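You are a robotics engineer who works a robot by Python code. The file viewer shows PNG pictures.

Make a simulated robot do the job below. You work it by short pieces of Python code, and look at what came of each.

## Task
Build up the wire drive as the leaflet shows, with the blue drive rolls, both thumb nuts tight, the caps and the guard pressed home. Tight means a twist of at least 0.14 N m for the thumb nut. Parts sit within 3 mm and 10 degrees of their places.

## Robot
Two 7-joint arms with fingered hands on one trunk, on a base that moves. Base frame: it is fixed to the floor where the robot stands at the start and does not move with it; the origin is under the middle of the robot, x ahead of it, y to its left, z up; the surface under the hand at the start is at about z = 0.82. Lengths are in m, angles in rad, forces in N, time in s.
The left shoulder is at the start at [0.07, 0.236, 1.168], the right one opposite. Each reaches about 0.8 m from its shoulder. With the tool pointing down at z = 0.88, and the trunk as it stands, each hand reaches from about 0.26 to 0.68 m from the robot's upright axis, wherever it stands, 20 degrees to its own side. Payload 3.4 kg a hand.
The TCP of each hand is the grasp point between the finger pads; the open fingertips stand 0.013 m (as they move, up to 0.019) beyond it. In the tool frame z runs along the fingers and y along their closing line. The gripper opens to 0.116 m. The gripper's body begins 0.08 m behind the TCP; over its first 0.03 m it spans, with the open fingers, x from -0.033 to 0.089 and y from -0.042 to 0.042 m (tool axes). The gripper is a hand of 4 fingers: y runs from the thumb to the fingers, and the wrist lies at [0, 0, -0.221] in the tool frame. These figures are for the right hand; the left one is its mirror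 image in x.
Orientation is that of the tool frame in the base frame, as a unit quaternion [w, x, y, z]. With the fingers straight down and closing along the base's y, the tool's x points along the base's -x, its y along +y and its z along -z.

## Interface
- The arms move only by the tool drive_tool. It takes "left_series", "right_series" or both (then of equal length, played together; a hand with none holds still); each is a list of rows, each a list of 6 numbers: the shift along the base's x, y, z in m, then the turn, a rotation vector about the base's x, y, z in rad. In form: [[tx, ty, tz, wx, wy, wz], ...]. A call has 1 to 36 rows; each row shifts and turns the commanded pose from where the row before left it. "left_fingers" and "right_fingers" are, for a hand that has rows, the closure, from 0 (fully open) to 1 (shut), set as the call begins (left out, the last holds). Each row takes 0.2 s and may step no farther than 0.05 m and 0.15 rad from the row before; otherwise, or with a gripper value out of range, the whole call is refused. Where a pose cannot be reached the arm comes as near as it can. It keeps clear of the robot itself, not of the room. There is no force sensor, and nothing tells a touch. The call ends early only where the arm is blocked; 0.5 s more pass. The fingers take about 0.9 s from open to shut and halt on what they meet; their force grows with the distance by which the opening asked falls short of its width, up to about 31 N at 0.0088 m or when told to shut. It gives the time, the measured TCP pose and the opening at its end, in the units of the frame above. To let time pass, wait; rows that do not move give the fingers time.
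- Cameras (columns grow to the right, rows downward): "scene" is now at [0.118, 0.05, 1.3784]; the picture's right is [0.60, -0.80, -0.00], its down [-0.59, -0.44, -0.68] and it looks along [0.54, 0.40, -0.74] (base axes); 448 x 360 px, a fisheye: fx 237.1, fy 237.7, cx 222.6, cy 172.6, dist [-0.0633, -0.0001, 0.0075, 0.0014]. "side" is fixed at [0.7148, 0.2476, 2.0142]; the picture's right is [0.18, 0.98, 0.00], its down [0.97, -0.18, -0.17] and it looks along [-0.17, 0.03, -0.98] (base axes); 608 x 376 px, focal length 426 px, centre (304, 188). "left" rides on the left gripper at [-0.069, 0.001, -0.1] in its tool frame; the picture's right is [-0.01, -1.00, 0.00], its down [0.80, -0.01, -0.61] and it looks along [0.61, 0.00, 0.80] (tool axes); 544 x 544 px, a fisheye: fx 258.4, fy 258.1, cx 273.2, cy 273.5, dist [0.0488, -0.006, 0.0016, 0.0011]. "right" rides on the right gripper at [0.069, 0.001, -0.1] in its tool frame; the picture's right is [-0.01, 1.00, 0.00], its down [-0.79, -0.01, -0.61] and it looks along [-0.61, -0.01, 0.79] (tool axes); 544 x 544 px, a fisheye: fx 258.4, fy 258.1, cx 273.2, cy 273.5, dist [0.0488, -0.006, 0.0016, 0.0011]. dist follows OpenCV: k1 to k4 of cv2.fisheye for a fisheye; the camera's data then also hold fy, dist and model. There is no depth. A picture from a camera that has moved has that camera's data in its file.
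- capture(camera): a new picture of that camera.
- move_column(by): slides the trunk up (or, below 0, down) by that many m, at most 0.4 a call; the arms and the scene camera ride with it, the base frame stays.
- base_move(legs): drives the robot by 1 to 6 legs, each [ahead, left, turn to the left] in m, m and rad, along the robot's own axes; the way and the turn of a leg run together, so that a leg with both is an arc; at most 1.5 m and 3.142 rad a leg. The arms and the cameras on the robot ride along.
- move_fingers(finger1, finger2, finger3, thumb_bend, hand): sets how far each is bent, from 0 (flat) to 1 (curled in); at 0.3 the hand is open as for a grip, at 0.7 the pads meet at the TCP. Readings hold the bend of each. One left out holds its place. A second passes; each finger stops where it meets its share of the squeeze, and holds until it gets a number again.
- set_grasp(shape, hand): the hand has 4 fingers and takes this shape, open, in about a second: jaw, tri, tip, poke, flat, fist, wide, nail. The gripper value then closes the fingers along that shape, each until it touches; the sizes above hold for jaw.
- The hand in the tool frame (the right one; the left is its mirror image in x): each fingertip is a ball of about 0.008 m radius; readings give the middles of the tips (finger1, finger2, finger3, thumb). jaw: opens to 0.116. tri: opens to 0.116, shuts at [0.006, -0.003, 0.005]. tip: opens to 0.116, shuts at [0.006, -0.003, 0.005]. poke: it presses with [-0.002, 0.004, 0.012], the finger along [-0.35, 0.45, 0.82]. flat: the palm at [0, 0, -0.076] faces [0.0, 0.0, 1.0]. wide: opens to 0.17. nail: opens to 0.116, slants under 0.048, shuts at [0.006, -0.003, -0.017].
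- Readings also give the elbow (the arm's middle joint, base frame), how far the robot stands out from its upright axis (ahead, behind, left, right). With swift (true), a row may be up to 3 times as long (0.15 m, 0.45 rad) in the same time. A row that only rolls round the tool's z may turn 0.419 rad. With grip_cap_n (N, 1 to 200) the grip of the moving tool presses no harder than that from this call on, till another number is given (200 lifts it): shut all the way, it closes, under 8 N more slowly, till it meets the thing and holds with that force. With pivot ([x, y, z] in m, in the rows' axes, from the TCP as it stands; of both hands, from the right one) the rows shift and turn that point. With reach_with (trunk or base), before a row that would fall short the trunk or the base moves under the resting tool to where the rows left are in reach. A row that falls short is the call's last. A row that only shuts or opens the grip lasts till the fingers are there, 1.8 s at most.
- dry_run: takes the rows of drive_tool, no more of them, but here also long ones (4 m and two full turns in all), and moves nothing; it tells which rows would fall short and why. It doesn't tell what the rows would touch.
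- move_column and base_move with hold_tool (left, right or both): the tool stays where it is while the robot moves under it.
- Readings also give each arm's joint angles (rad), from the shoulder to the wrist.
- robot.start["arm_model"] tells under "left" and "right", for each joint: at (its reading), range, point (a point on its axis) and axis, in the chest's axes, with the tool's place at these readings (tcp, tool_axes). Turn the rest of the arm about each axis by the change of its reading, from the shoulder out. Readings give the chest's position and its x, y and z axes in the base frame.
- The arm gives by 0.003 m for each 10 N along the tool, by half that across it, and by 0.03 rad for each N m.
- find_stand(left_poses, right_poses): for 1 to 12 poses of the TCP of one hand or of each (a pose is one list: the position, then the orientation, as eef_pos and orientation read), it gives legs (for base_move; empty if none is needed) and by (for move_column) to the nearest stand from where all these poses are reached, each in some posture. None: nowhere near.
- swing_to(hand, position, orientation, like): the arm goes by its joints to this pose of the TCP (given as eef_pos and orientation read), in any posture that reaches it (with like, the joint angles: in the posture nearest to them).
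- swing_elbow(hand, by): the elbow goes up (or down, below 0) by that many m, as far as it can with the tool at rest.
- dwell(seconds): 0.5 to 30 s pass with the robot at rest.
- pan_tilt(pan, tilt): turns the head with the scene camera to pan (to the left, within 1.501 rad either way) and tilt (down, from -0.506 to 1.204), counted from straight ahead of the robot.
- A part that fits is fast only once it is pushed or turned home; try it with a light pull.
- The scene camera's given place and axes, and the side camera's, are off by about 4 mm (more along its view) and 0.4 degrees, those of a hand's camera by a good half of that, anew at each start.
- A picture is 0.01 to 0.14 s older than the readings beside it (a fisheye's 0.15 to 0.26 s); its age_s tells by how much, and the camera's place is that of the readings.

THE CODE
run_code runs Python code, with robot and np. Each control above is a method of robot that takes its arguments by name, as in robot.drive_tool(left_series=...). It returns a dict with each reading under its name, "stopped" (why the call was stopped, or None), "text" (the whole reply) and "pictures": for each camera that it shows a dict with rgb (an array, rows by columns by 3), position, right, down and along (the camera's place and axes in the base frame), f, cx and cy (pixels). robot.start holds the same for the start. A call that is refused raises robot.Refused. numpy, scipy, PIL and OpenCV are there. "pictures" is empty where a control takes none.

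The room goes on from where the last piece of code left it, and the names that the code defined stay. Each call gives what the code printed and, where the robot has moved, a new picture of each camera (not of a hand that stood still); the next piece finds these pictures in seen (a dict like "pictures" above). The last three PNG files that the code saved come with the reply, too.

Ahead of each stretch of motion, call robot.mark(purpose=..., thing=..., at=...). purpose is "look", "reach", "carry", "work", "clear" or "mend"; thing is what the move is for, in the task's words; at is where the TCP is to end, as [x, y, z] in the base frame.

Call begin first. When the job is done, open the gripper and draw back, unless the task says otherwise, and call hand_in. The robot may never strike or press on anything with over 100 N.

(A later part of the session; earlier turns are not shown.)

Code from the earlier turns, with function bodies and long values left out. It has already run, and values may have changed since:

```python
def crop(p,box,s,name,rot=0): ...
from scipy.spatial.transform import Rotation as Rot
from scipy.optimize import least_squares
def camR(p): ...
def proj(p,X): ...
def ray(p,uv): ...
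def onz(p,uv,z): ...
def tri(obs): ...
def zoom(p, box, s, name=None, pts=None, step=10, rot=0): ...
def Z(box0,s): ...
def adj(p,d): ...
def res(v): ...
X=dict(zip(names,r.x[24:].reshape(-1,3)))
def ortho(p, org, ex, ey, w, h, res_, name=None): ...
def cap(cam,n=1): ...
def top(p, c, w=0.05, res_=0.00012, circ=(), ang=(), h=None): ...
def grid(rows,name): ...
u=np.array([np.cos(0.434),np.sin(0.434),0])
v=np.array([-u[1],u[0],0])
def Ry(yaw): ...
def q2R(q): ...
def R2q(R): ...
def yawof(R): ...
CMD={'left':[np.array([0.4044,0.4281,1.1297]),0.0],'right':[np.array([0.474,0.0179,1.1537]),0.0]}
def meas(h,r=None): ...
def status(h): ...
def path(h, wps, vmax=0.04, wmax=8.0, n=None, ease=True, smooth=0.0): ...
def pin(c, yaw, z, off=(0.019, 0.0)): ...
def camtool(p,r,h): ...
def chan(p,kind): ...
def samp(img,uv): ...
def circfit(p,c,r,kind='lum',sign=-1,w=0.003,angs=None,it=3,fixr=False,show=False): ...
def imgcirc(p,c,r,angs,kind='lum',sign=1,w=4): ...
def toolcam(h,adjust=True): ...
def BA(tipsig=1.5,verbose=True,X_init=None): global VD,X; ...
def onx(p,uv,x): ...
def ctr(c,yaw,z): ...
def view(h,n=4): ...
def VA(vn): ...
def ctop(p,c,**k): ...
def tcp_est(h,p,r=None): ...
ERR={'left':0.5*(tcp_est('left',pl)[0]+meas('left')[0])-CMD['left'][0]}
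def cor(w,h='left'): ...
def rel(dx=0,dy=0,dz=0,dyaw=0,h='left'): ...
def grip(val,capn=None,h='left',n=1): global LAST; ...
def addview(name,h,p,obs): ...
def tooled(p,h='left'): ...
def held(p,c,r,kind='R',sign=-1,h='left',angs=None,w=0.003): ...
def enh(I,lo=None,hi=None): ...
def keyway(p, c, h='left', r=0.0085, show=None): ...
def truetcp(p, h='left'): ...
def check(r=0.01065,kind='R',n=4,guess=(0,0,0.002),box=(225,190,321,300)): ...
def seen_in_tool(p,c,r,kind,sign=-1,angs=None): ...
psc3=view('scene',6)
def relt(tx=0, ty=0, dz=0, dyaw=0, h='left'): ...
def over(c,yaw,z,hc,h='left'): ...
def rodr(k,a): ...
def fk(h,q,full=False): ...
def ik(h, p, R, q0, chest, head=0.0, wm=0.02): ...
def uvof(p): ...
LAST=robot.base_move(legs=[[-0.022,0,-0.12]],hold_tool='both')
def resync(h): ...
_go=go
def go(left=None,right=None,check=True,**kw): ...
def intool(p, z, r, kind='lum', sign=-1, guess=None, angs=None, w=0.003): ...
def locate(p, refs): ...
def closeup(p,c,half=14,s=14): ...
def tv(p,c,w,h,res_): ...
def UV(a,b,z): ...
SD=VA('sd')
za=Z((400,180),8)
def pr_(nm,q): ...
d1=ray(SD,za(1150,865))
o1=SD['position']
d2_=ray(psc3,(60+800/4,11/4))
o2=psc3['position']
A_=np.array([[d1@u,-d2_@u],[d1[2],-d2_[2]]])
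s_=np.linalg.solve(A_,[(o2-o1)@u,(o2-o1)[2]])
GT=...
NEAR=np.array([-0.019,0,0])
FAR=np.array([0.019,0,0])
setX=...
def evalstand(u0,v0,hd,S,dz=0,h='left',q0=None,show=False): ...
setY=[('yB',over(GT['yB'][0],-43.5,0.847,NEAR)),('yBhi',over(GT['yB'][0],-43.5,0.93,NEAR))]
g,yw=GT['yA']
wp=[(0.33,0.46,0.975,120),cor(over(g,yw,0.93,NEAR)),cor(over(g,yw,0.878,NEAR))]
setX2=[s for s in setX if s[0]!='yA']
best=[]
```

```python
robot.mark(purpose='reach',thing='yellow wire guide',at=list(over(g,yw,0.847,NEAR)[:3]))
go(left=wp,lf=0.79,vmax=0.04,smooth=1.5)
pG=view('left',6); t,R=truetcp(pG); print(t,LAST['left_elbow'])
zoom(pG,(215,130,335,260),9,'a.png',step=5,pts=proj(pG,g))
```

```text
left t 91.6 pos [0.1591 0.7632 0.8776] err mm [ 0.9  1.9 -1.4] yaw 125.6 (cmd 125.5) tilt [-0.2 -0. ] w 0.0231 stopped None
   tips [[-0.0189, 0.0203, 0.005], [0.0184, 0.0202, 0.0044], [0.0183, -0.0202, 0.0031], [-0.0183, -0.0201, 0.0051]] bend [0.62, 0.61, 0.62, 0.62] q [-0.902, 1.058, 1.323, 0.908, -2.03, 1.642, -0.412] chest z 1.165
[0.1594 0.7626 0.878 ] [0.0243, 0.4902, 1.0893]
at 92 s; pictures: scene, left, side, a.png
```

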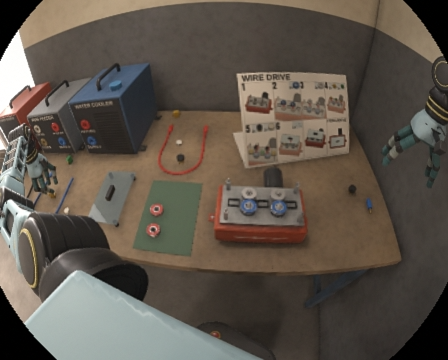

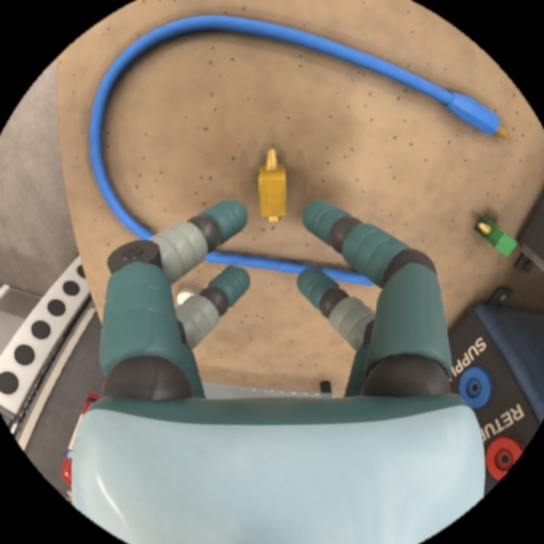

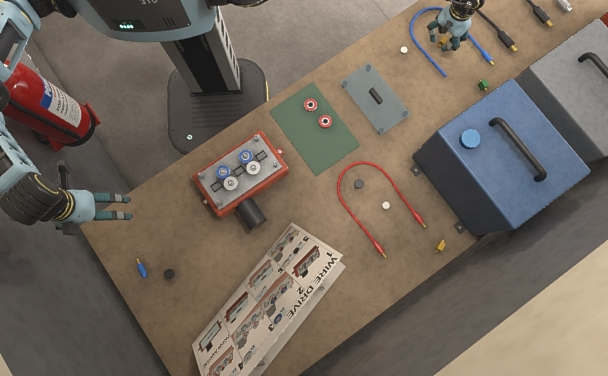

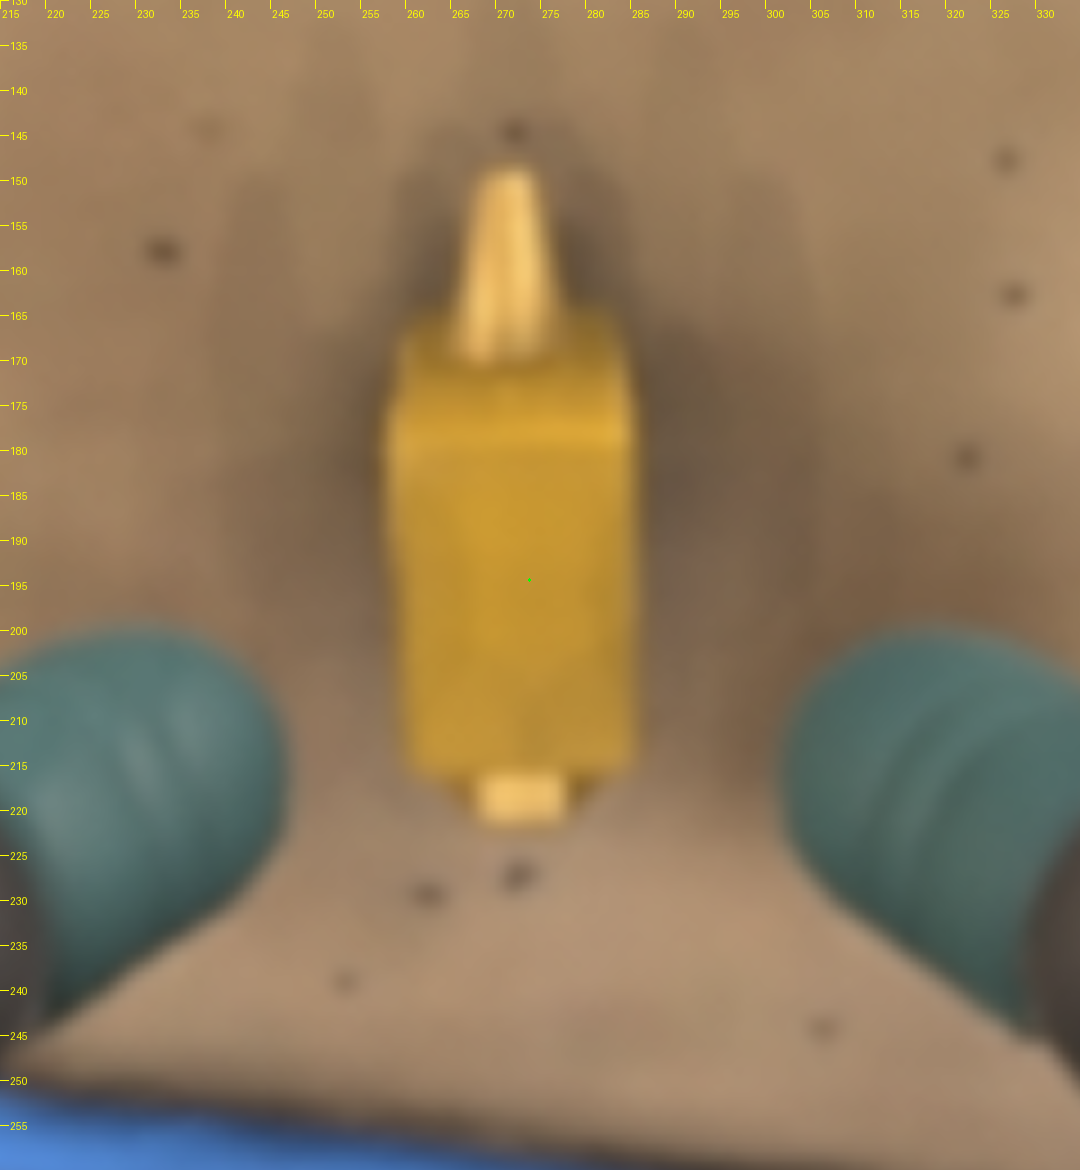

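```python
cor4=np.array([(258,177.5),(285.7,177.3),(285.6,215.8),(260.3,216.2)])
for z in (0.846,0.848,0.850,0.852):
    q=onz(pG,cor4,z); b=onz(pG,np.array([(260.3,164.5),(283.3,164.5)]),0.82); ax=(q[:2].mean(0)-q[2:].mean(0))
    print(z,q.mean(0),'L %.4f W %.4f %.4f'%(np.linalg.norm(ax),np.linalg.norm(q[0]-q[1]),np.linalg.norm(q[2]-q[3])),'yaw %.1f'%np.degrees(np.arctan2(ax[1],ax[0])),'bottom-top edge',(b.mean(0)-q[:2].mean(0))[:2]@ax[:2]/np.linalg.norm(ax),np.linalg.norm(b[0]-b[1]))
print(tri([(pG,cor4.mean(0)+[0,0.4]),(SD,(443.9,39.0))]))
print('green',tri([(pG,(507,244)),(SD,(484.9,82.65))]))
zoom(pG,(460,200,530,270),14,'a.png',step=5)
# pocket size
pp=VA('lB'); ortho(pp,np.r_[X['G1'][:2],0.8985],-v,u,0.04,0.03,0.00004,'b.png')
```

```text
0.846 [0.1483 0.7763 0.846 ] L 0.0224 W 0.0144 0.0142 yaw 127.7 bottom-top edge 0.000657144468949204 0.01398039440970902
0.848 [0.1478 0.7769 0.848 ] L 0.0221 W 0.0142 0.0139 yaw 127.7 bottom-top edge 6.984509004249732e-05 0.01398039440970902
0.85 [0.1474 0.7775 0.85  ] L 0.0217 W 0.0139 0.0137 yaw 127.7 bottom-top edge -0.0005174542888643313 0.01398039440970902
0.852 [0.1469 0.7781 0.852 ] L 0.0214 W 0.0137 0.0135 yaw 127.7 bottom-top edge -0.0011047536677710383 0.01398039440970902
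(array([0.1475, 0.7774, 0.8494]), array([ 0.0486, -0.0063, -0.2225, -0.1641]))
green (array([0.3031, 0.8633, 0.8492]), array([-0.0657,  0.0203,  0.2222, -0.0384]))
at 92 s; pictures: a.png, b.png
```

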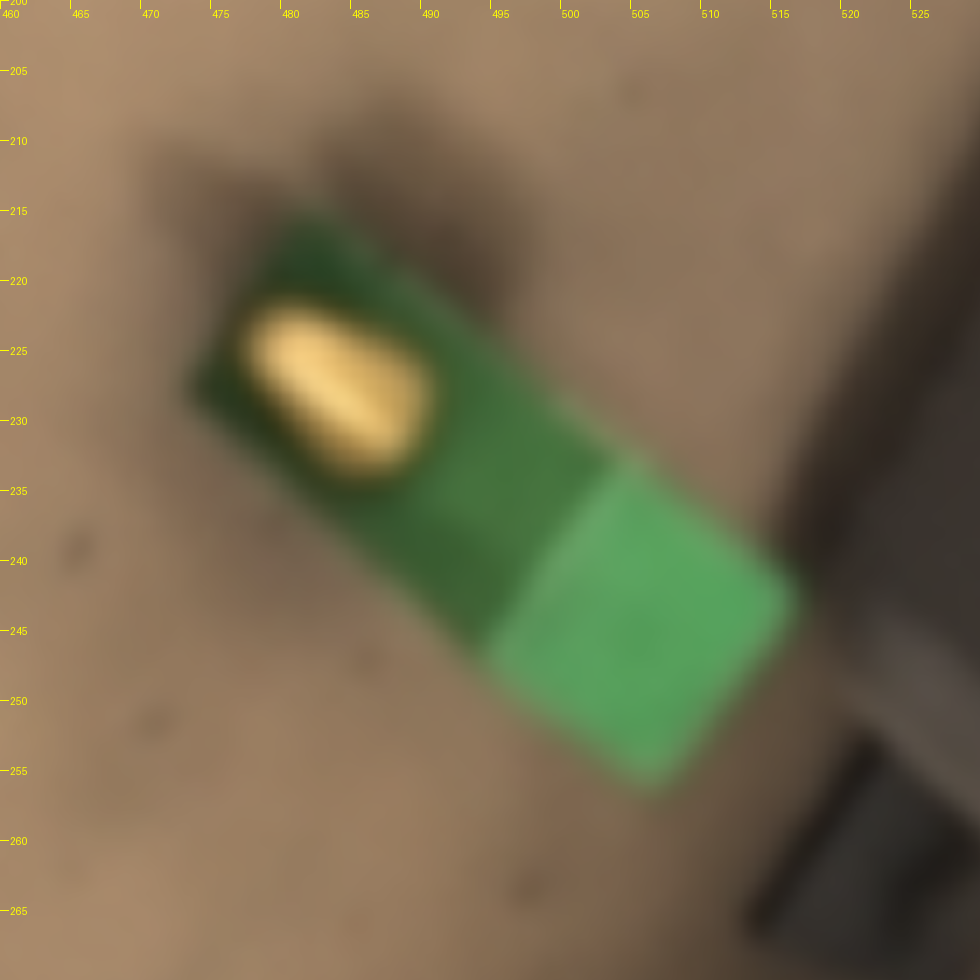

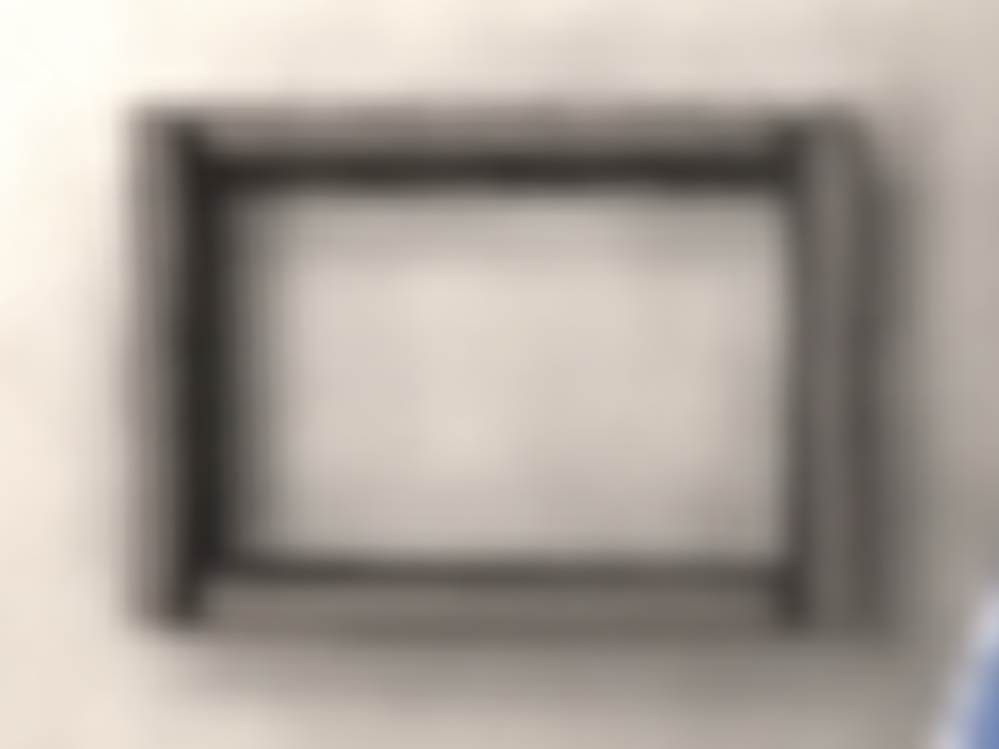

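```python
def rect_in_tool(p,cor,z):
    q=onz(tooled(p),np.asarray(cor,float),z); ax=q[:2].mean(0)-q[2:].mean(0); wd=q[[0,3]].mean(0)-q[[1,2]].mean(0)
    a1=-np.degrees(np.arctan2(-ax[1],-ax[0])); a2=np.degrees(np.arctan2(wd[0],wd[1]))
    return q.mean(0),np.linalg.norm(ax),np.linalg.norm(wd),a1,a2
c,L_,W_,a1,a2=rect_in_tool(pG,cor4,0.878-0.8487); print(c,L_,W_,a1,a2)
def align(c,dyaw,off,dz,h='left'):
    # the thing at c (tool frame) shall lie at off after turning by dyaw
    p,y=CMD[h]; w=p+Ry(y).apply([c[0],c[1],0])-Ry(y+dyaw).apply([off[0],off[1],0]); return (w[0],w[1],p[2]+dz,y+dyaw)
go(left=[align(c,2.1,NEAR,-0.012),align(c,2.1,NEAR,-(c[2]+0.0015))],vmax=0.008,smooth=0.5)
p=view('left',4); zoom(p,(215,160,335,300),8,'a.png',step=5,pts=proj(tooled(p),np.array([[-0.019+a*0.011,b*0.007,-0.0015] for a in(-1,1) for b in (-1,1)])))
```

```text
[-0.0186  0.0011  0.0293] 0.0219590804114129 0.013977569889253628 2.148779790759606 1.3610929338806785
left t 93.1 pos [0.1581 0.7638 0.8465] err mm [-0.   3.  -1.7] yaw 127.6 (cmd 127.6) tilt [-0.2 -0.2] w 0.0231 stopped None
   tips [[-0.0189, 0.0203, 0.005], [0.0184, 0.0202, 0.0044], [0.0183, -0.0202, 0.0031], [-0.0183, -0.0201, 0.0051]] bend [0.62, 0.61, 0.62, 0.62] q [-0.848, 1.052, 1.216, 0.857, -2.016, 1.569, -0.393] chest z 1.165
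at 93 s; pictures: scene, left, side, a.png
```

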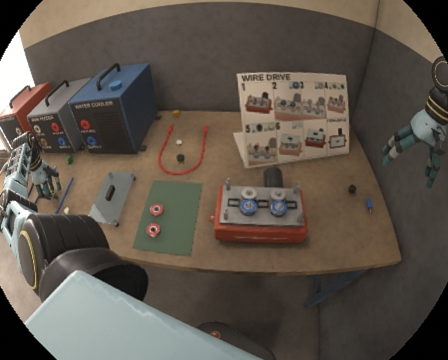

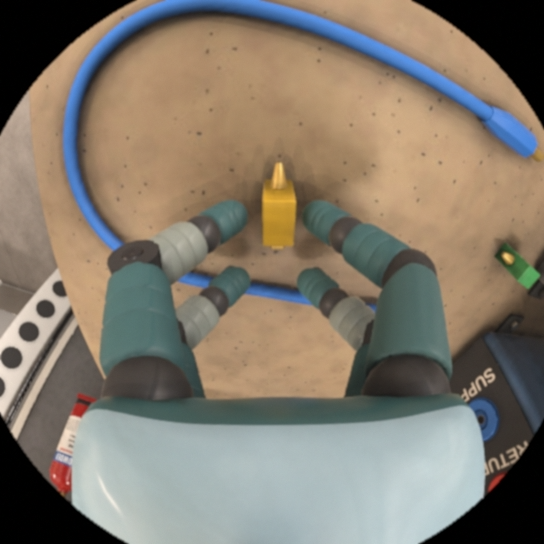

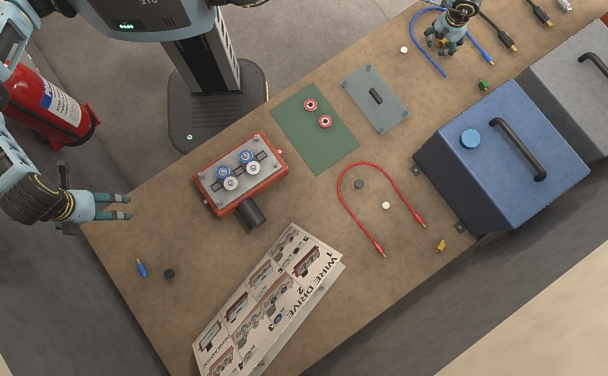

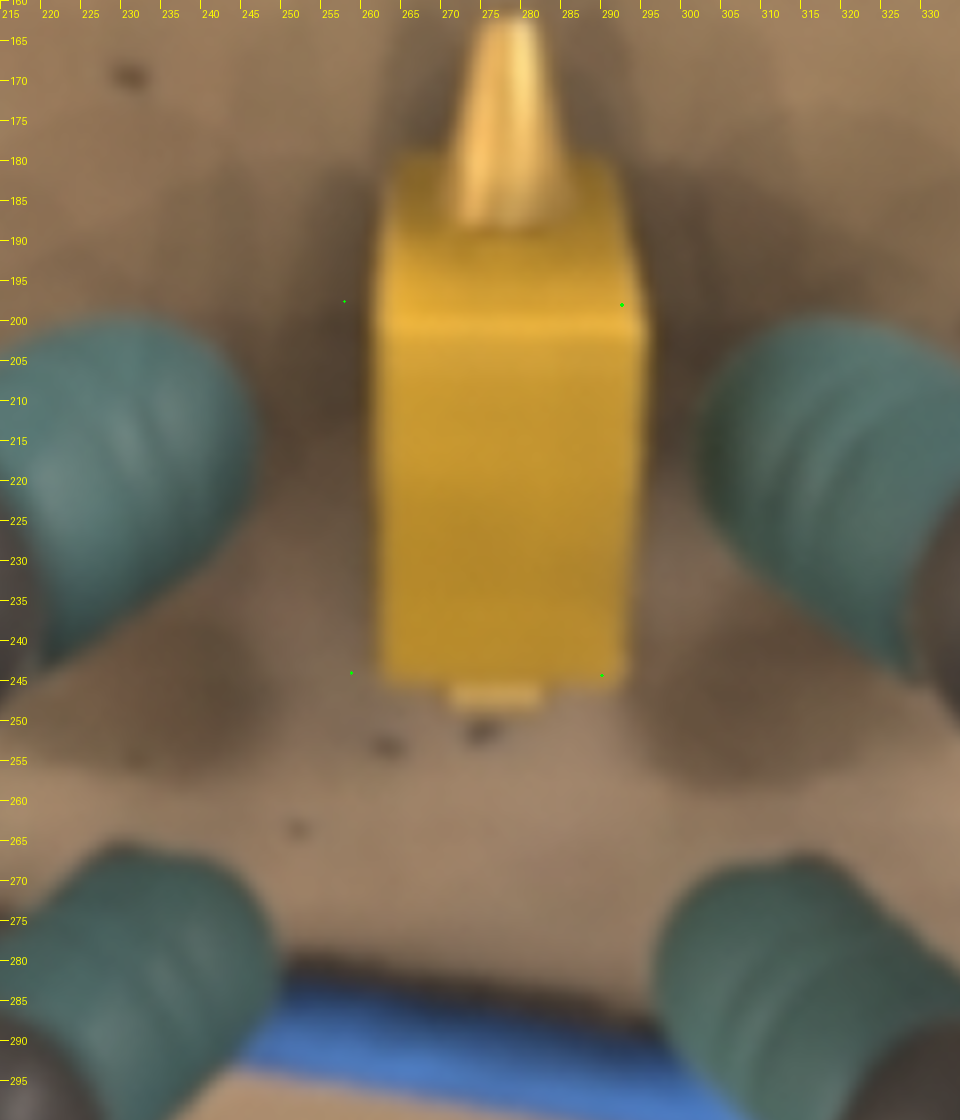

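```python
go(left=[relt(0.0004,-0.0016,0)],n=1)
grip(1.0,14)
p=view('left',2); a=np.asarray(zoom(p,(215,150,335,300),6,step=10))
robot.mark(purpose='carry',thing='yellow wire guide',at=list(over(X['G3'],115,0.92,NEAR)[:3]))
go(left=[rel(0,0,0.012),rel(0.004,-0.008,0.045)],vmax=0.012)
pH=view('left',4); b=np.asarray(zoom(pH,(215,150,335,300),6,step=10)); grid([[a,b]],'a.png')
```

```text
left t 93.5 pos [0.1582 0.7638 0.8465] err mm [-1.4  2.4 -1.7] yaw 127.6 (cmd 127.6) tilt [-0.2 -0.2] w 0.0231 stopped None
   tips [[-0.0189, 0.0203, 0.005], [0.0184, 0.0202, 0.0044], [0.0183, -0.0202, 0.0031], [-0.0183, -0.0201, 0.0051]] bend [0.62, 0.61, 0.62, 0.62] q [-0.848, 1.052, 1.216, 0.857, -2.016, 1.569, -0.393] chest z 1.165
left t 94.8 pos [0.1591 0.7625 0.846 ] err mm [-0.5  1.1 -2.2] yaw 127.6 (cmd 127.6) tilt [-0.2 -0.2] w 0.0041 stopped None
   tips [[-0.0186, 0.0163, 0.0047], [0.0188, 0.0061, 0.0048], [0.0185, -0.0089, 0.005], [-0.0195, -0.0128, 0.0056]] bend [0.65, 0.71, 0.7, 0.68] q [-0.846, 1.056, 1.213, 0.85, -2.014, 1.567, -0.394] chest z 1.165
left t 96.5 pos [0.1633 0.7526 0.8922] err mm [-0.3 -0.8 -1. ] yaw 127.6 (cmd 127.6) tilt [-0.2 -0.1] w 0.0049 stopped None
   tips [[-0.0188, 0.0148, 0.0039], [0.0192, 0.004, 0.004], [0.0187, -0.007, 0.0046], [-0.0191, -0.0109, 0.0042]] bend [0.65, 0.72, 0.71, 0.68] q [-0.935, 1.037, 1.368, 0.993, -2.028, 1.689, -0.33] chest z 1.165
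at 97 s; pictures: scene, left, side, a.png
```

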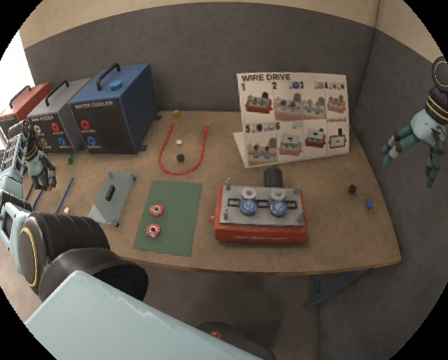

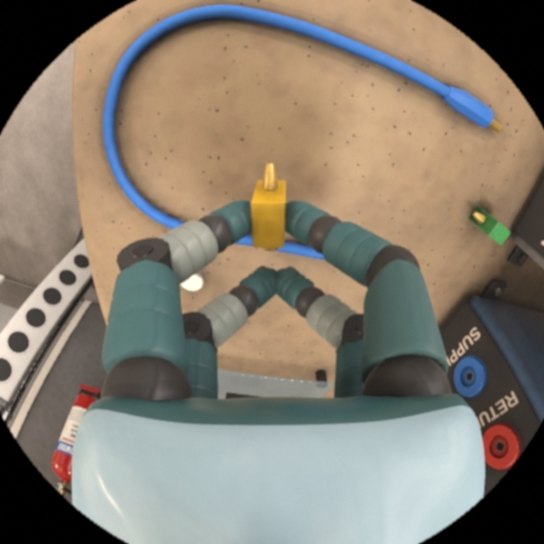

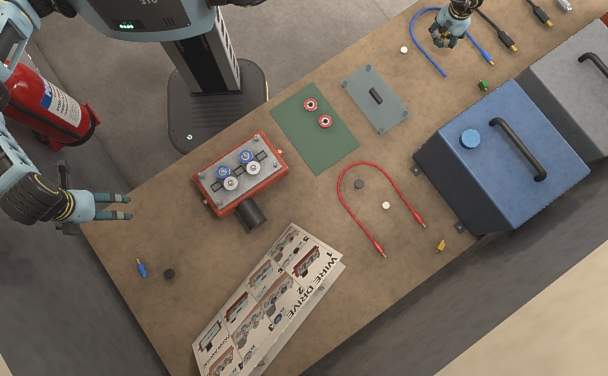

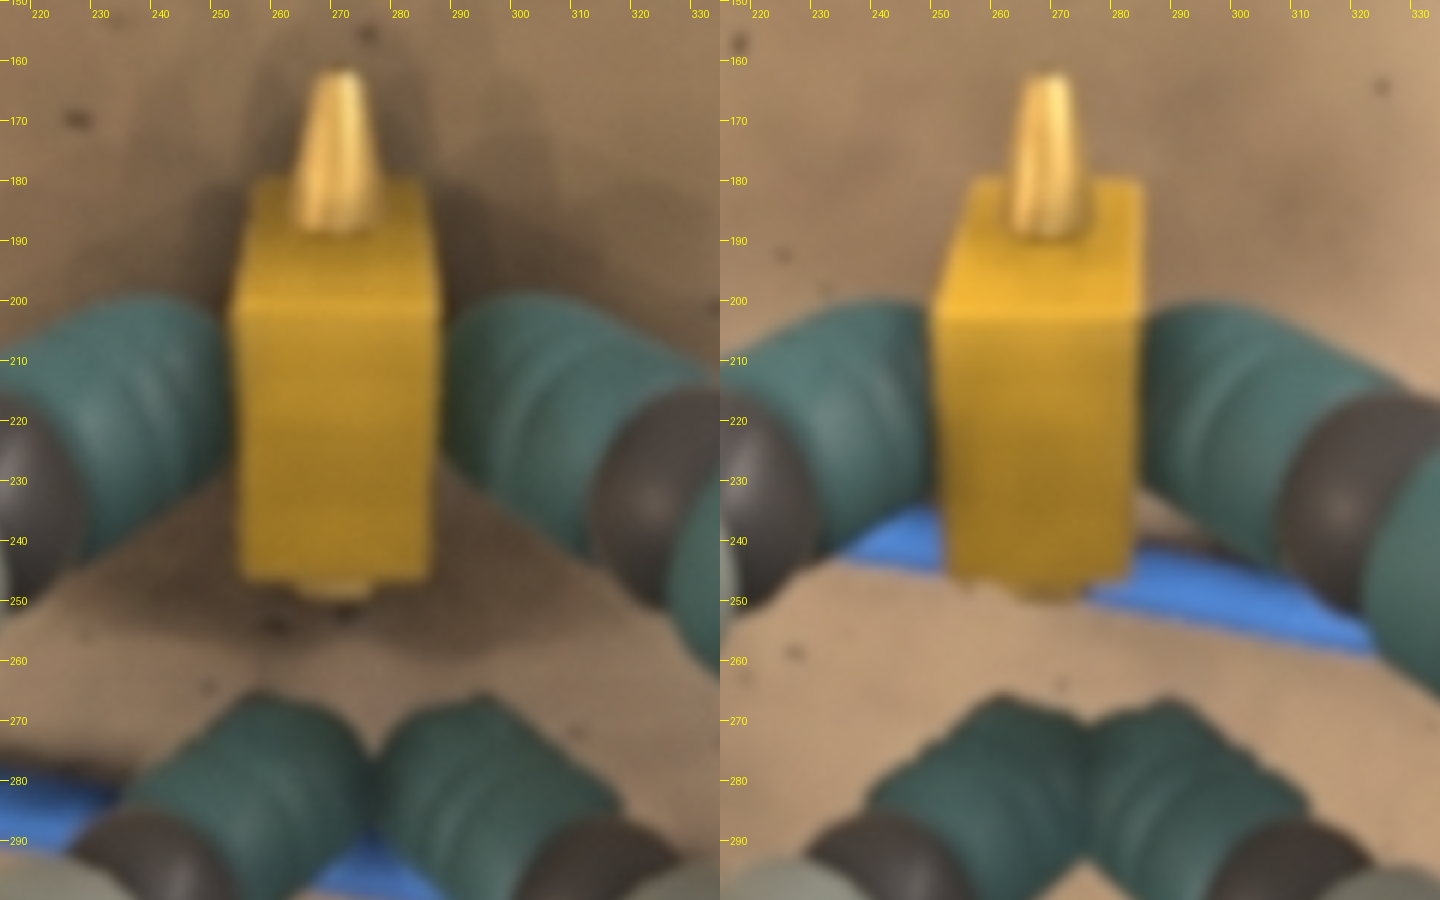

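```python
T=X['G3']; hcG=np.array([-0.018,0.0015,-0.002])
wp=[(0.20,0.68,0.965,125),(0.40,0.27,0.985,118),cor(over(T,115,0.982,hcG)),cor(over(T,115,0.948,hcG))]
go(left=wp+[cor(over(T,115,0.918,hcG))],dry=True,vmax=0.04,smooth=1.5)
print(LAST['left_elbow'])
```

```text
24 left hand would fall short: row 21, 22, 23 (row 21: joint 1, 2 at its end (1 is at the shoulder); short by 0.004 m and 0.0 rad; another posture of the arm reaches the last pose; with reach_with the robot looks for a place from which the rows are in reach)
left fingertips at the last pose, as now bent (base frame): [[0.461, 0.054, 0.914], [0.488, 0.024, 0.914], [0.497, 0.029, 0.914], [0.484, 0.064, 0.914]]
[0.0175, 0.4861, 1.0933]
at 97 s; pictures: scene, side
```

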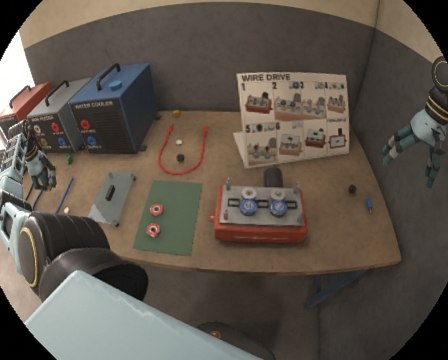

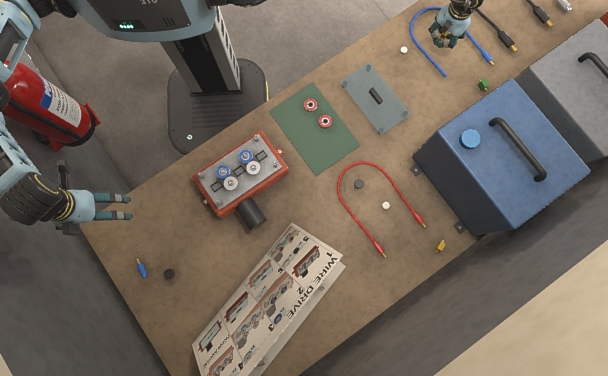

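```python
LAST=robot.swing_elbow(hand='left',by=-0.09); status('left'); print(LAST['left_elbow'],[l for l in LAST['text'].split('\n') if 'elbow' in l or 'stop' in l])
go(left=wp+[cor(over(T,115,0.918,hcG))],dry=True,vmax=0.04,smooth=1.5)
```

```text
left t 97.9 pos [0.1631 0.7529 0.8927] err mm [-0.5 -0.5 -0.5] yaw 127.6 (cmd 127.6) tilt [-0.1 -0.2] w 0.0049 stopped None
   tips [[-0.0188, 0.0148, 0.0039], [0.0192, 0.004, 0.004], [0.0187, -0.007, 0.0046], [-0.0191, -0.0109, 0.0042]] bend [0.66, 0.72, 0.71, 0.68] q [-0.344, 0.981, 1.426, 0.988, -2.651, 1.895, -0.538] chest z 1.1665
[0.0655, 0.4736, 1.0451] ['left_elbow: [0.0655, 0.4736, 1.0451]', 'right_elbow: [0.2721, -0.3193, 1.2408]']
24 left hand would fall short: row 21, 22, 23 (row 21: joint 1, 2 at its end (1 is at the shoulder); short by 0.004 m and 0.0 rad; another posture of the arm reaches the last pose; with reach_with the robot looks for a place from which the rows are in reach)
left fingertips at the last pose, as now bent (base frame): [[0.461, 0.054, 0.914], [0.488, 0.024, 0.914], [0.497, 0.029, 0.914], [0.484, 0.064, 0.914]]
at 98 s; pictures: scene, side
```

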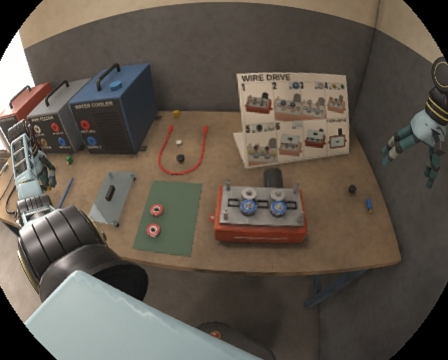

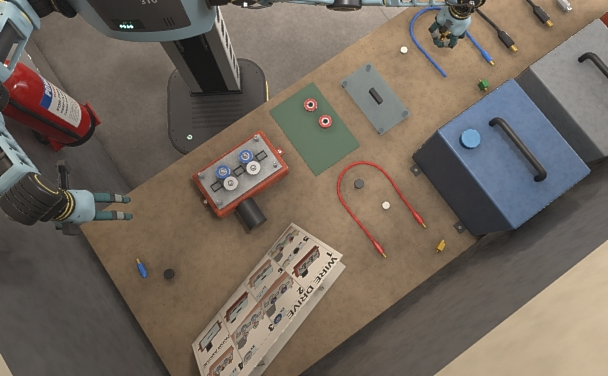

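```python
import io,contextlib
def dry(left=None,right=None,**kw):
    with contextlib.redirect_stdout(io.StringIO()): r=_go(left,right,dry=True,**kw)
    return r['text'].split('\n')[0][:170]
def UVw(a,b,z,y): q=UV(a,b,z); return (q[0],q[1],z,y)
end=[cor(over(T,115,0.975,hcG)),cor(over(T,115,0.948,hcG)),cor(over(T,115,0.918,hcG))]
for um in (0.5,0.55,0.58):
    for zm in (0.905,0.93):
        w=[UVw(um,0.48,zm,124),UVw(um,0.25,zm+0.005,120),UVw(um-0.03,0.09,0.975,117)]
        print(um,zm,dry(w+end,vmax=0.04,smooth=1.5))
```

```text
0.5 0.905 every row is in reach
0.5 0.93 left hand would fall short: row 22, 23 (row 22: joint 1, 2 at its end (1 is at the shoulder); short by 0.029 m and 0.0 rad; another posture of the arm reaches the last po
0.55 0.905 every row is in reach
0.55 0.93 every row is in reach
0.58 0.905 every row is in reach
0.58 0.93 every row is in reach
at 98 s; pictures: scene, side
```

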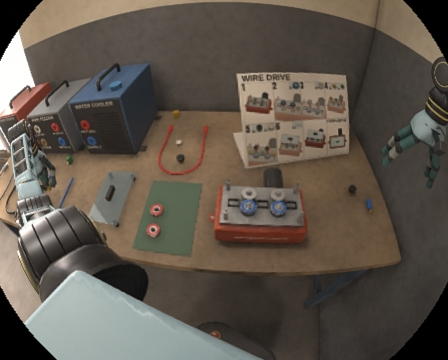

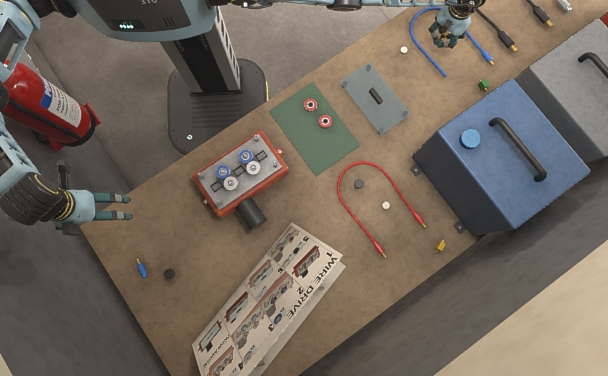

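```python
w=[UVw(0.55,0.48,0.915,124),UVw(0.55,0.25,0.925,120),UVw(0.52,0.09,0.978,117)]
go(left=w+end[:2],vmax=0.04,smooth=1.5); print(LAST['left_elbow'])
pI=view('left',6); t,R=truetcp(pI); d=locate(pI,[('S2',None)]); print(t+d)
def rect(c,L,W,yaw,z):
    a=np.radians(yaw); e=np.array([np.cos(a),np.sin(a),0]); f=np.array([-e[1],e[0],0]); c=np.r_[c[:2],z]
    return np.array([c+e*L/2+f*W/2,c+e*L/2-f*W/2,c-e*L/2-f*W/2,c-e*L/2+f*W/2])
zoom(pI,(215,130,335,270),8,'a.png',step=5,pts=proj(pI,rect(T-d,0.029,0.021,115,0.8985)))
```

```text
left t 103.6 pos [0.4836 0.0431 0.948 ] err mm [ 0.5  1.4 -1. ] yaw 115.4 (cmd 115.0) tilt [ 0.  -0.2] w 0.0041 stopped None
   tips [[-0.0194, 0.0139, 0.0032], [0.0192, 0.004, 0.004], [0.0187, -0.007, 0.0046], [-0.0191, -0.0109, 0.0042]] bend [0.66, 0.72, 0.71, 0.68] q [1.232, 0.473, -1.121, 1.604, -1.878, 1.854, 1.58] chest z 1.1675
[0.3277, 0.2971, 1.0886]
S2 shift [-0.1497 -1.349 ] r 0.01060 e 0.038
[0.4843 0.0428 0.9463]
at 104 s; pictures: scene, left, side, a.png
```

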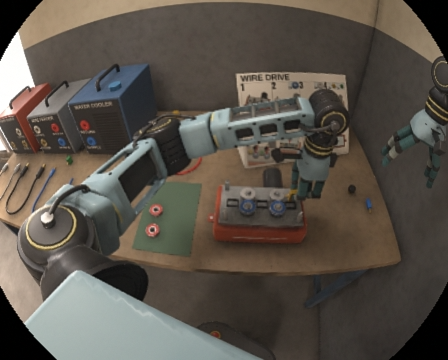

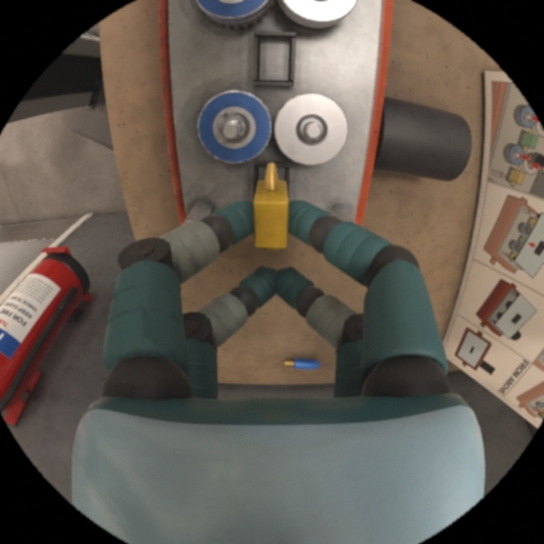

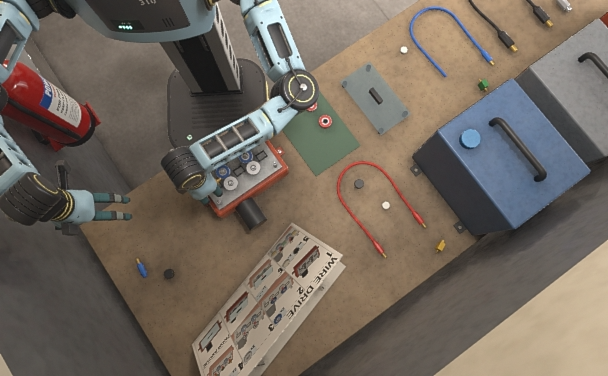

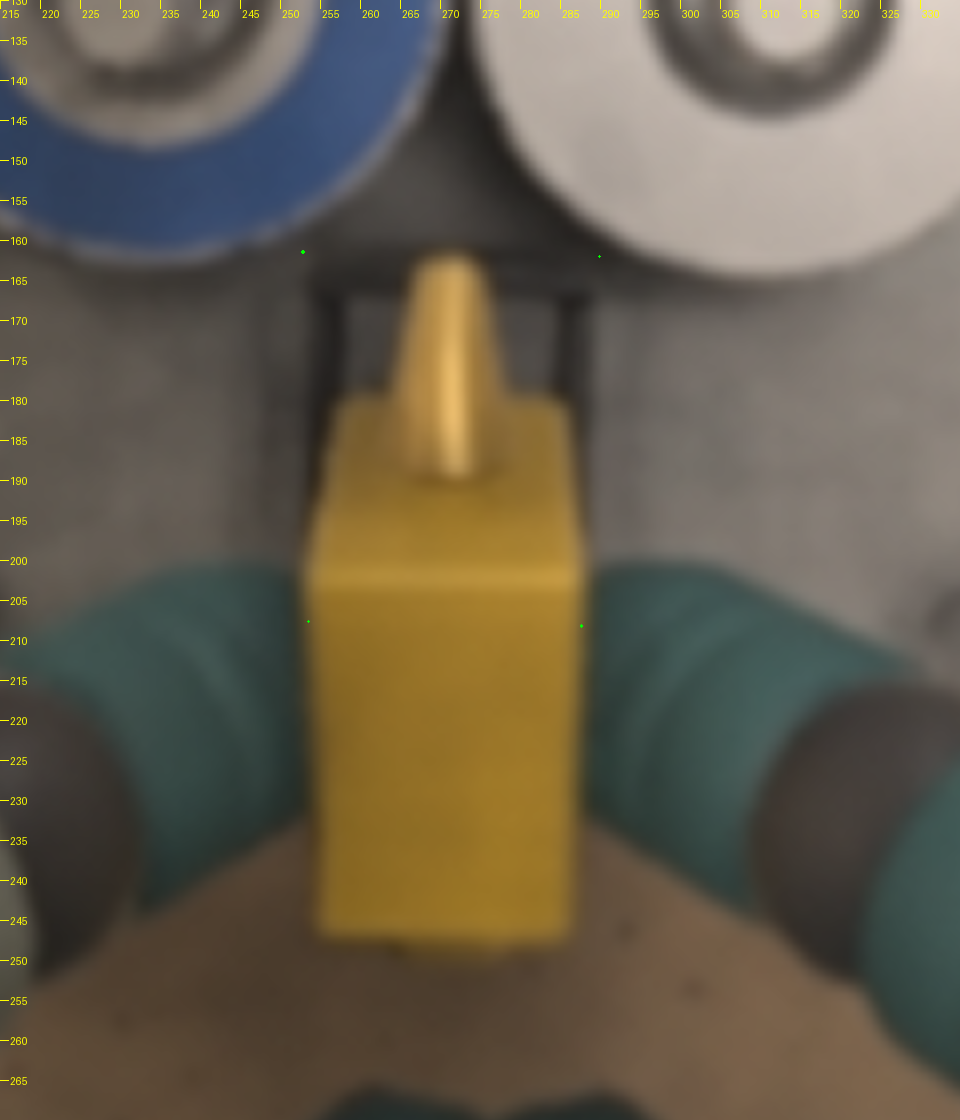

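```python
GL,GW,GH=0.022,0.014,0.0285
def boxfit(p,topc,botc,x0=-0.019,prior=True):
    q=tooled(p); B=np.array([[-1,1,0],[-1,-1,0],[1,-1,0],[1,1,0],[-1,1,1],[-1,-1,1]])*[GL/2,GW/2,GH]
    uv=np.r_[np.asarray(topc,float),np.asarray(botc,float)]
    def f(a): return np.r_[((proj(q,a[:3]+Rot.from_rotvec(a[3:]).apply(B))-uv)/0.4).ravel(),a[3:5]/0.05]
    r=least_squares(f,[x0,0,0,0,0,0],x_scale=[1e-3]*3+[1e-2]*3); a=r.x; Rg=Rot.from_rotvec(a[3:])
    print('top',a[:3],'rot deg',np.degrees(a[3:]).round(1),'rms px %.2f'%(0.4*np.sqrt((r.fun[:12]**2).mean())))
    return a[:3],a[:3]+Rg.apply([0,0,GH]),Rg
tp,bt,Rg=boxfit(pI,[(253,202),(288.2,202.3),(286.5,248),(254.5,247.3)],[(257.2,179.5),(286,180)])
print('bottom',t+d+R.apply(bt),'top',t+d+R.apply(tp),T,'yaw',yawof(R*Rg))
print('drive axis',np.degrees(np.arctan2(*(X['G1']-X['G3'])[1::-1])))
```

```text
top [-0.0179  0.0019 -0.003 ] rot deg [ 0.6 -1.4 -0.2] rms px 0.20
bottom [0.4749 0.0589 0.9207] top [0.475  0.0582 0.9492] [0.4744 0.0591 0.8985] yaw 115.5786283943498
drive axis 114.94168952197738
at 104 s; pictures: none, as the robot has not moved
```

```python
go(left=[rel(-0.0005,0.0001,-0.008,-0.4),rel(-0.0005,0.0001,-0.0275,-0.4)],vmax=0.005)
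p=view('left',4); t,R=truetcp(p); d=locate(p,[('S2',None)]); print(t+d,'bottom',t+d+R.apply(bt))
zoom(p,(215,130,335,270),8,'a.png',step=5,pts=proj(p,np.r_[rect(T-d,0.029,0.021,115,0.8985),rect(T-d,GL,GW,115,0.8935+GH)]))
```

```text
left t 105.7 pos [0.4828 0.0428 0.9214] err mm [ 0.2  1.  -0.1] yaw 114.9 (cmd 114.6) tilt [ 0.  -0.2] w 0.0041 stopped None
   tips [[-0.0193, 0.0133, 0.004], [0.0192, 0.004, 0.004], [0.0187, -0.007, 0.0046], [-0.0191, -0.0109, 0.0042]] bend [0.67, 0.72, 0.71, 0.68] q [1.225, 0.497, -1.199, 1.606, -1.874, 1.77, 1.574] chest z 1.1669
S2 shift [ 0.7575 -0.422 ] r 0.01067 e 0.036
[0.4834 0.0436 0.921 ] bottom [0.4741 0.0597 0.8954]
at 106 s; pictures: scene, left, side, a.png
```

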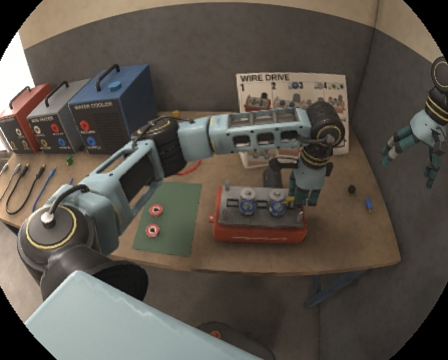

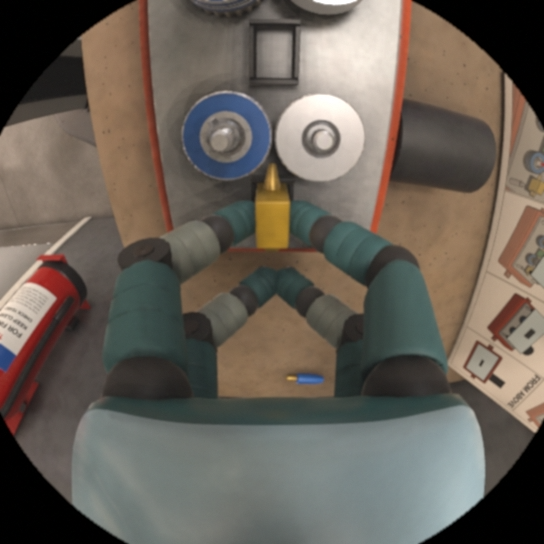

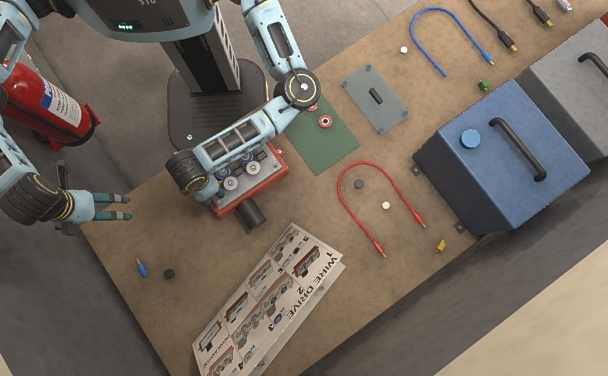

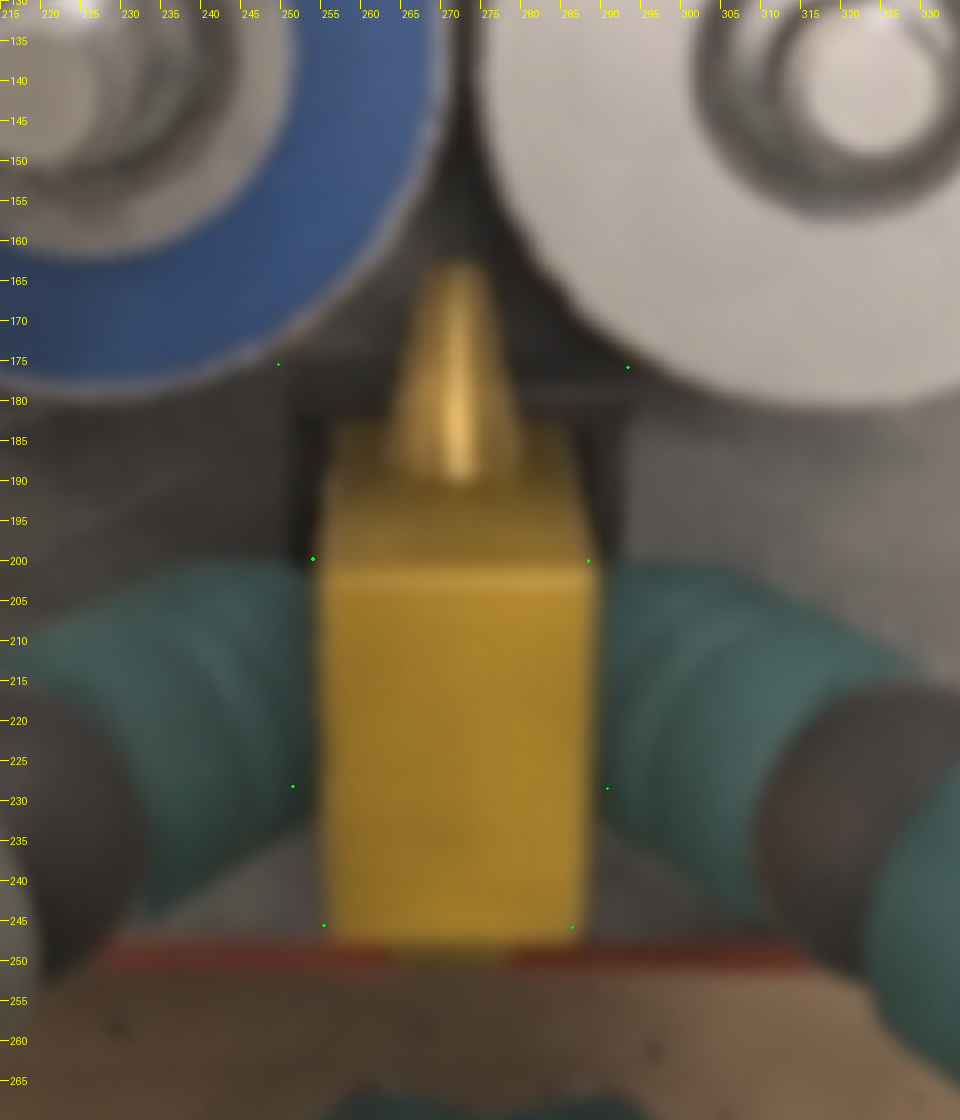

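```python
go(left=[rel(0,0,-0.002)],n=2,ease=False)
p2=view('left',4); t,R=truetcp(p2); d=locate(p2,[('S2',None)]); print(t+d,'bottom',t+d+R.apply(bt))
grid([[np.asarray(zoom(q,(215,130,335,270),6,step=10)) for q in (p,p2)]],'a.png')
```

```text
left t 106.4 pos [0.4834 0.0437 0.9201] err mm [0.8 1.9 0.6] yaw 114.7 (cmd 114.6) tilt [ 0.1 -0.1] w 0.0041 stopped None
   tips [[-0.0193, 0.0133, 0.004], [0.0192, 0.004, 0.004], [0.0187, -0.007, 0.0046], [-0.0191, -0.0109, 0.0042]] bend [0.67, 0.72, 0.71, 0.68] q [1.225, 0.497, -1.199, 1.604, -1.876, 1.768, 1.573] chest z 1.1669
S2 shift [ 0.3379 -0.0576] r 0.01072 e 0.037
[0.4832 0.0435 0.9205] bottom [0.474  0.0596 0.8949]
at 106 s; pictures: scene, side, a.png
```

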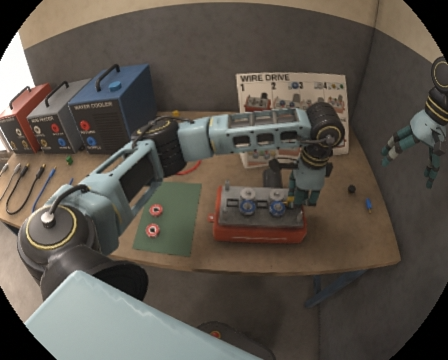

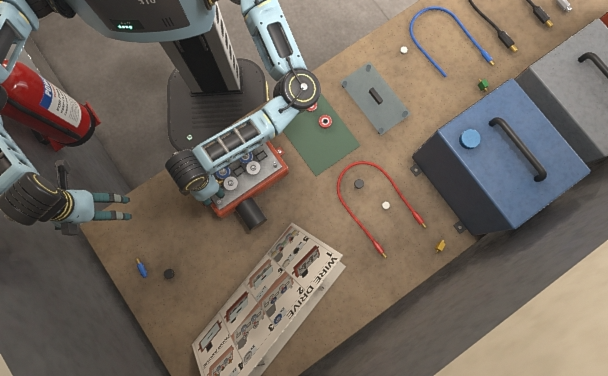

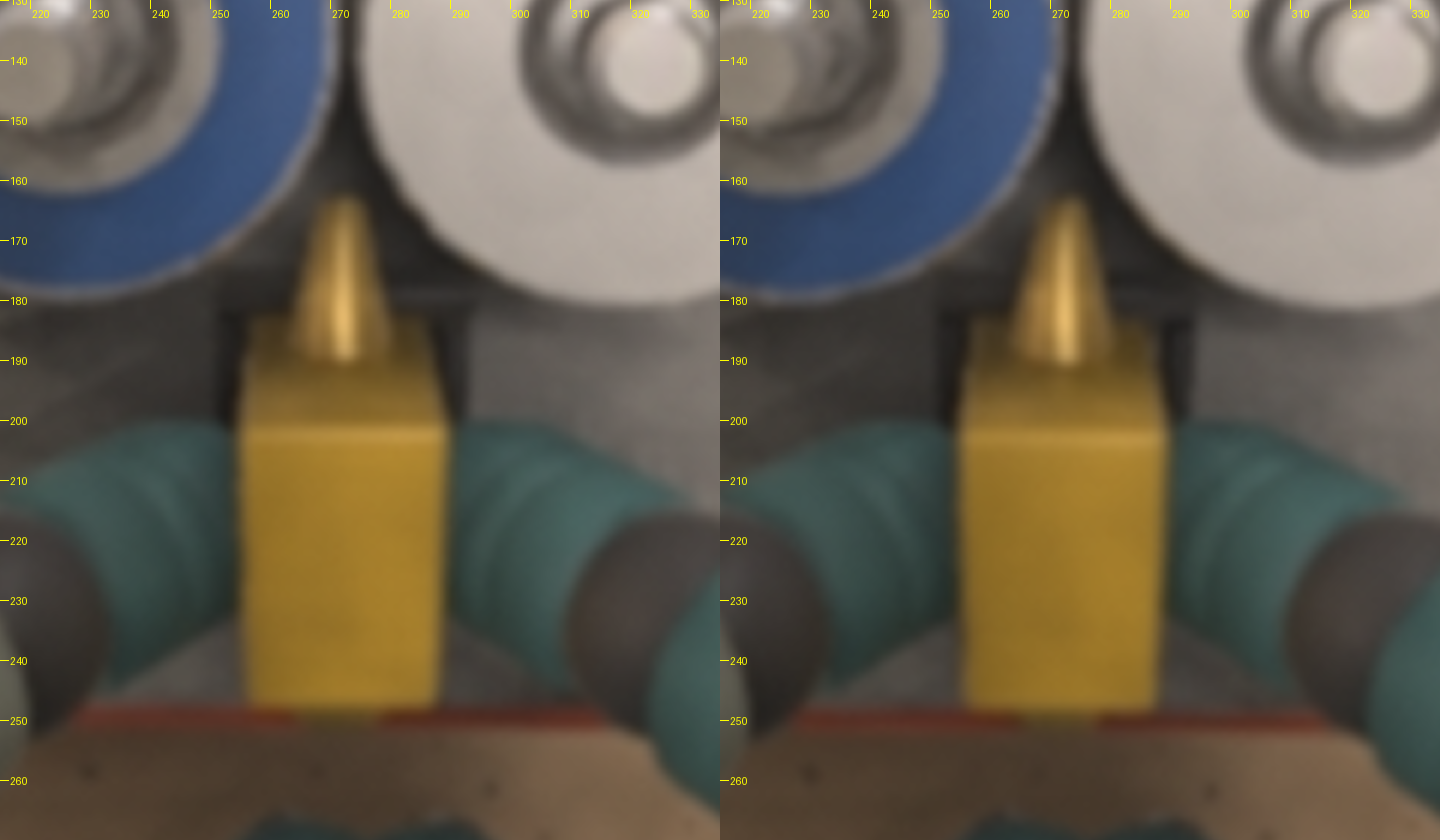

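```python
robot.mark(purpose='clear',thing='yellow wire guide',at=[0.483,0.043,0.975])
go(left=[rel(0,0,0.002)],lf=0.79,n=3,ease=False)
go(left=[rel(0,0,0.02),rel(-0.002,0.006,0.055)],vmax=0.015)
p=view('left',4); d=locate(p,[('S2',None)])
zoom(p,(190,70,360,250),6,'a.png',step=10,pts=proj(p,rect(T-d,GL,GW,115,0.895+GH)))
zoom(VA('l0'),(400,300,544,500),5,'b.png')
zoom(VA('sd'),(60,0,280,160),5,'c.png')
```

```text
left t 107.8 pos [0.4823 0.0435 0.9196] err mm [-0.3  1.7 -1.9] yaw 114.9 (cmd 114.6) tilt [0. 0.] w 0.0247 stopped None
   tips [[-0.0191, 0.0202, 0.005], [0.0189, 0.0192, 0.0055], [0.0188, -0.0202, 0.0052], [-0.019, -0.0198, 0.0049]] bend [0.61, 0.62, 0.62, 0.61] q [1.225, 0.496, -1.199, 1.602, -1.876, 1.768, 1.571] chest z 1.1669
left t 109.4 pos [0.4807 0.0485 0.976 ] err mm [ 0.1  0.7 -0.5] yaw 114.9 (cmd 114.6) tilt [ 0.1 -0.1] w 0.0248 stopped None
   tips [[-0.0191, 0.0202, 0.005], [0.0189, 0.0192, 0.0055], [0.0188, -0.0202, 0.0052], [-0.019, -0.0198, 0.0049]] bend [0.61, 0.62, 0.62, 0.61] q [1.395, 0.534, -1.258, 1.625, -1.717, 1.794, 1.606] chest z 1.1692
S2 shift [ 1.3854 -1.1223] r 0.01081 e 0.039
at 109 s; pictures: scene, left, side, a.png, b.png, c.png
```

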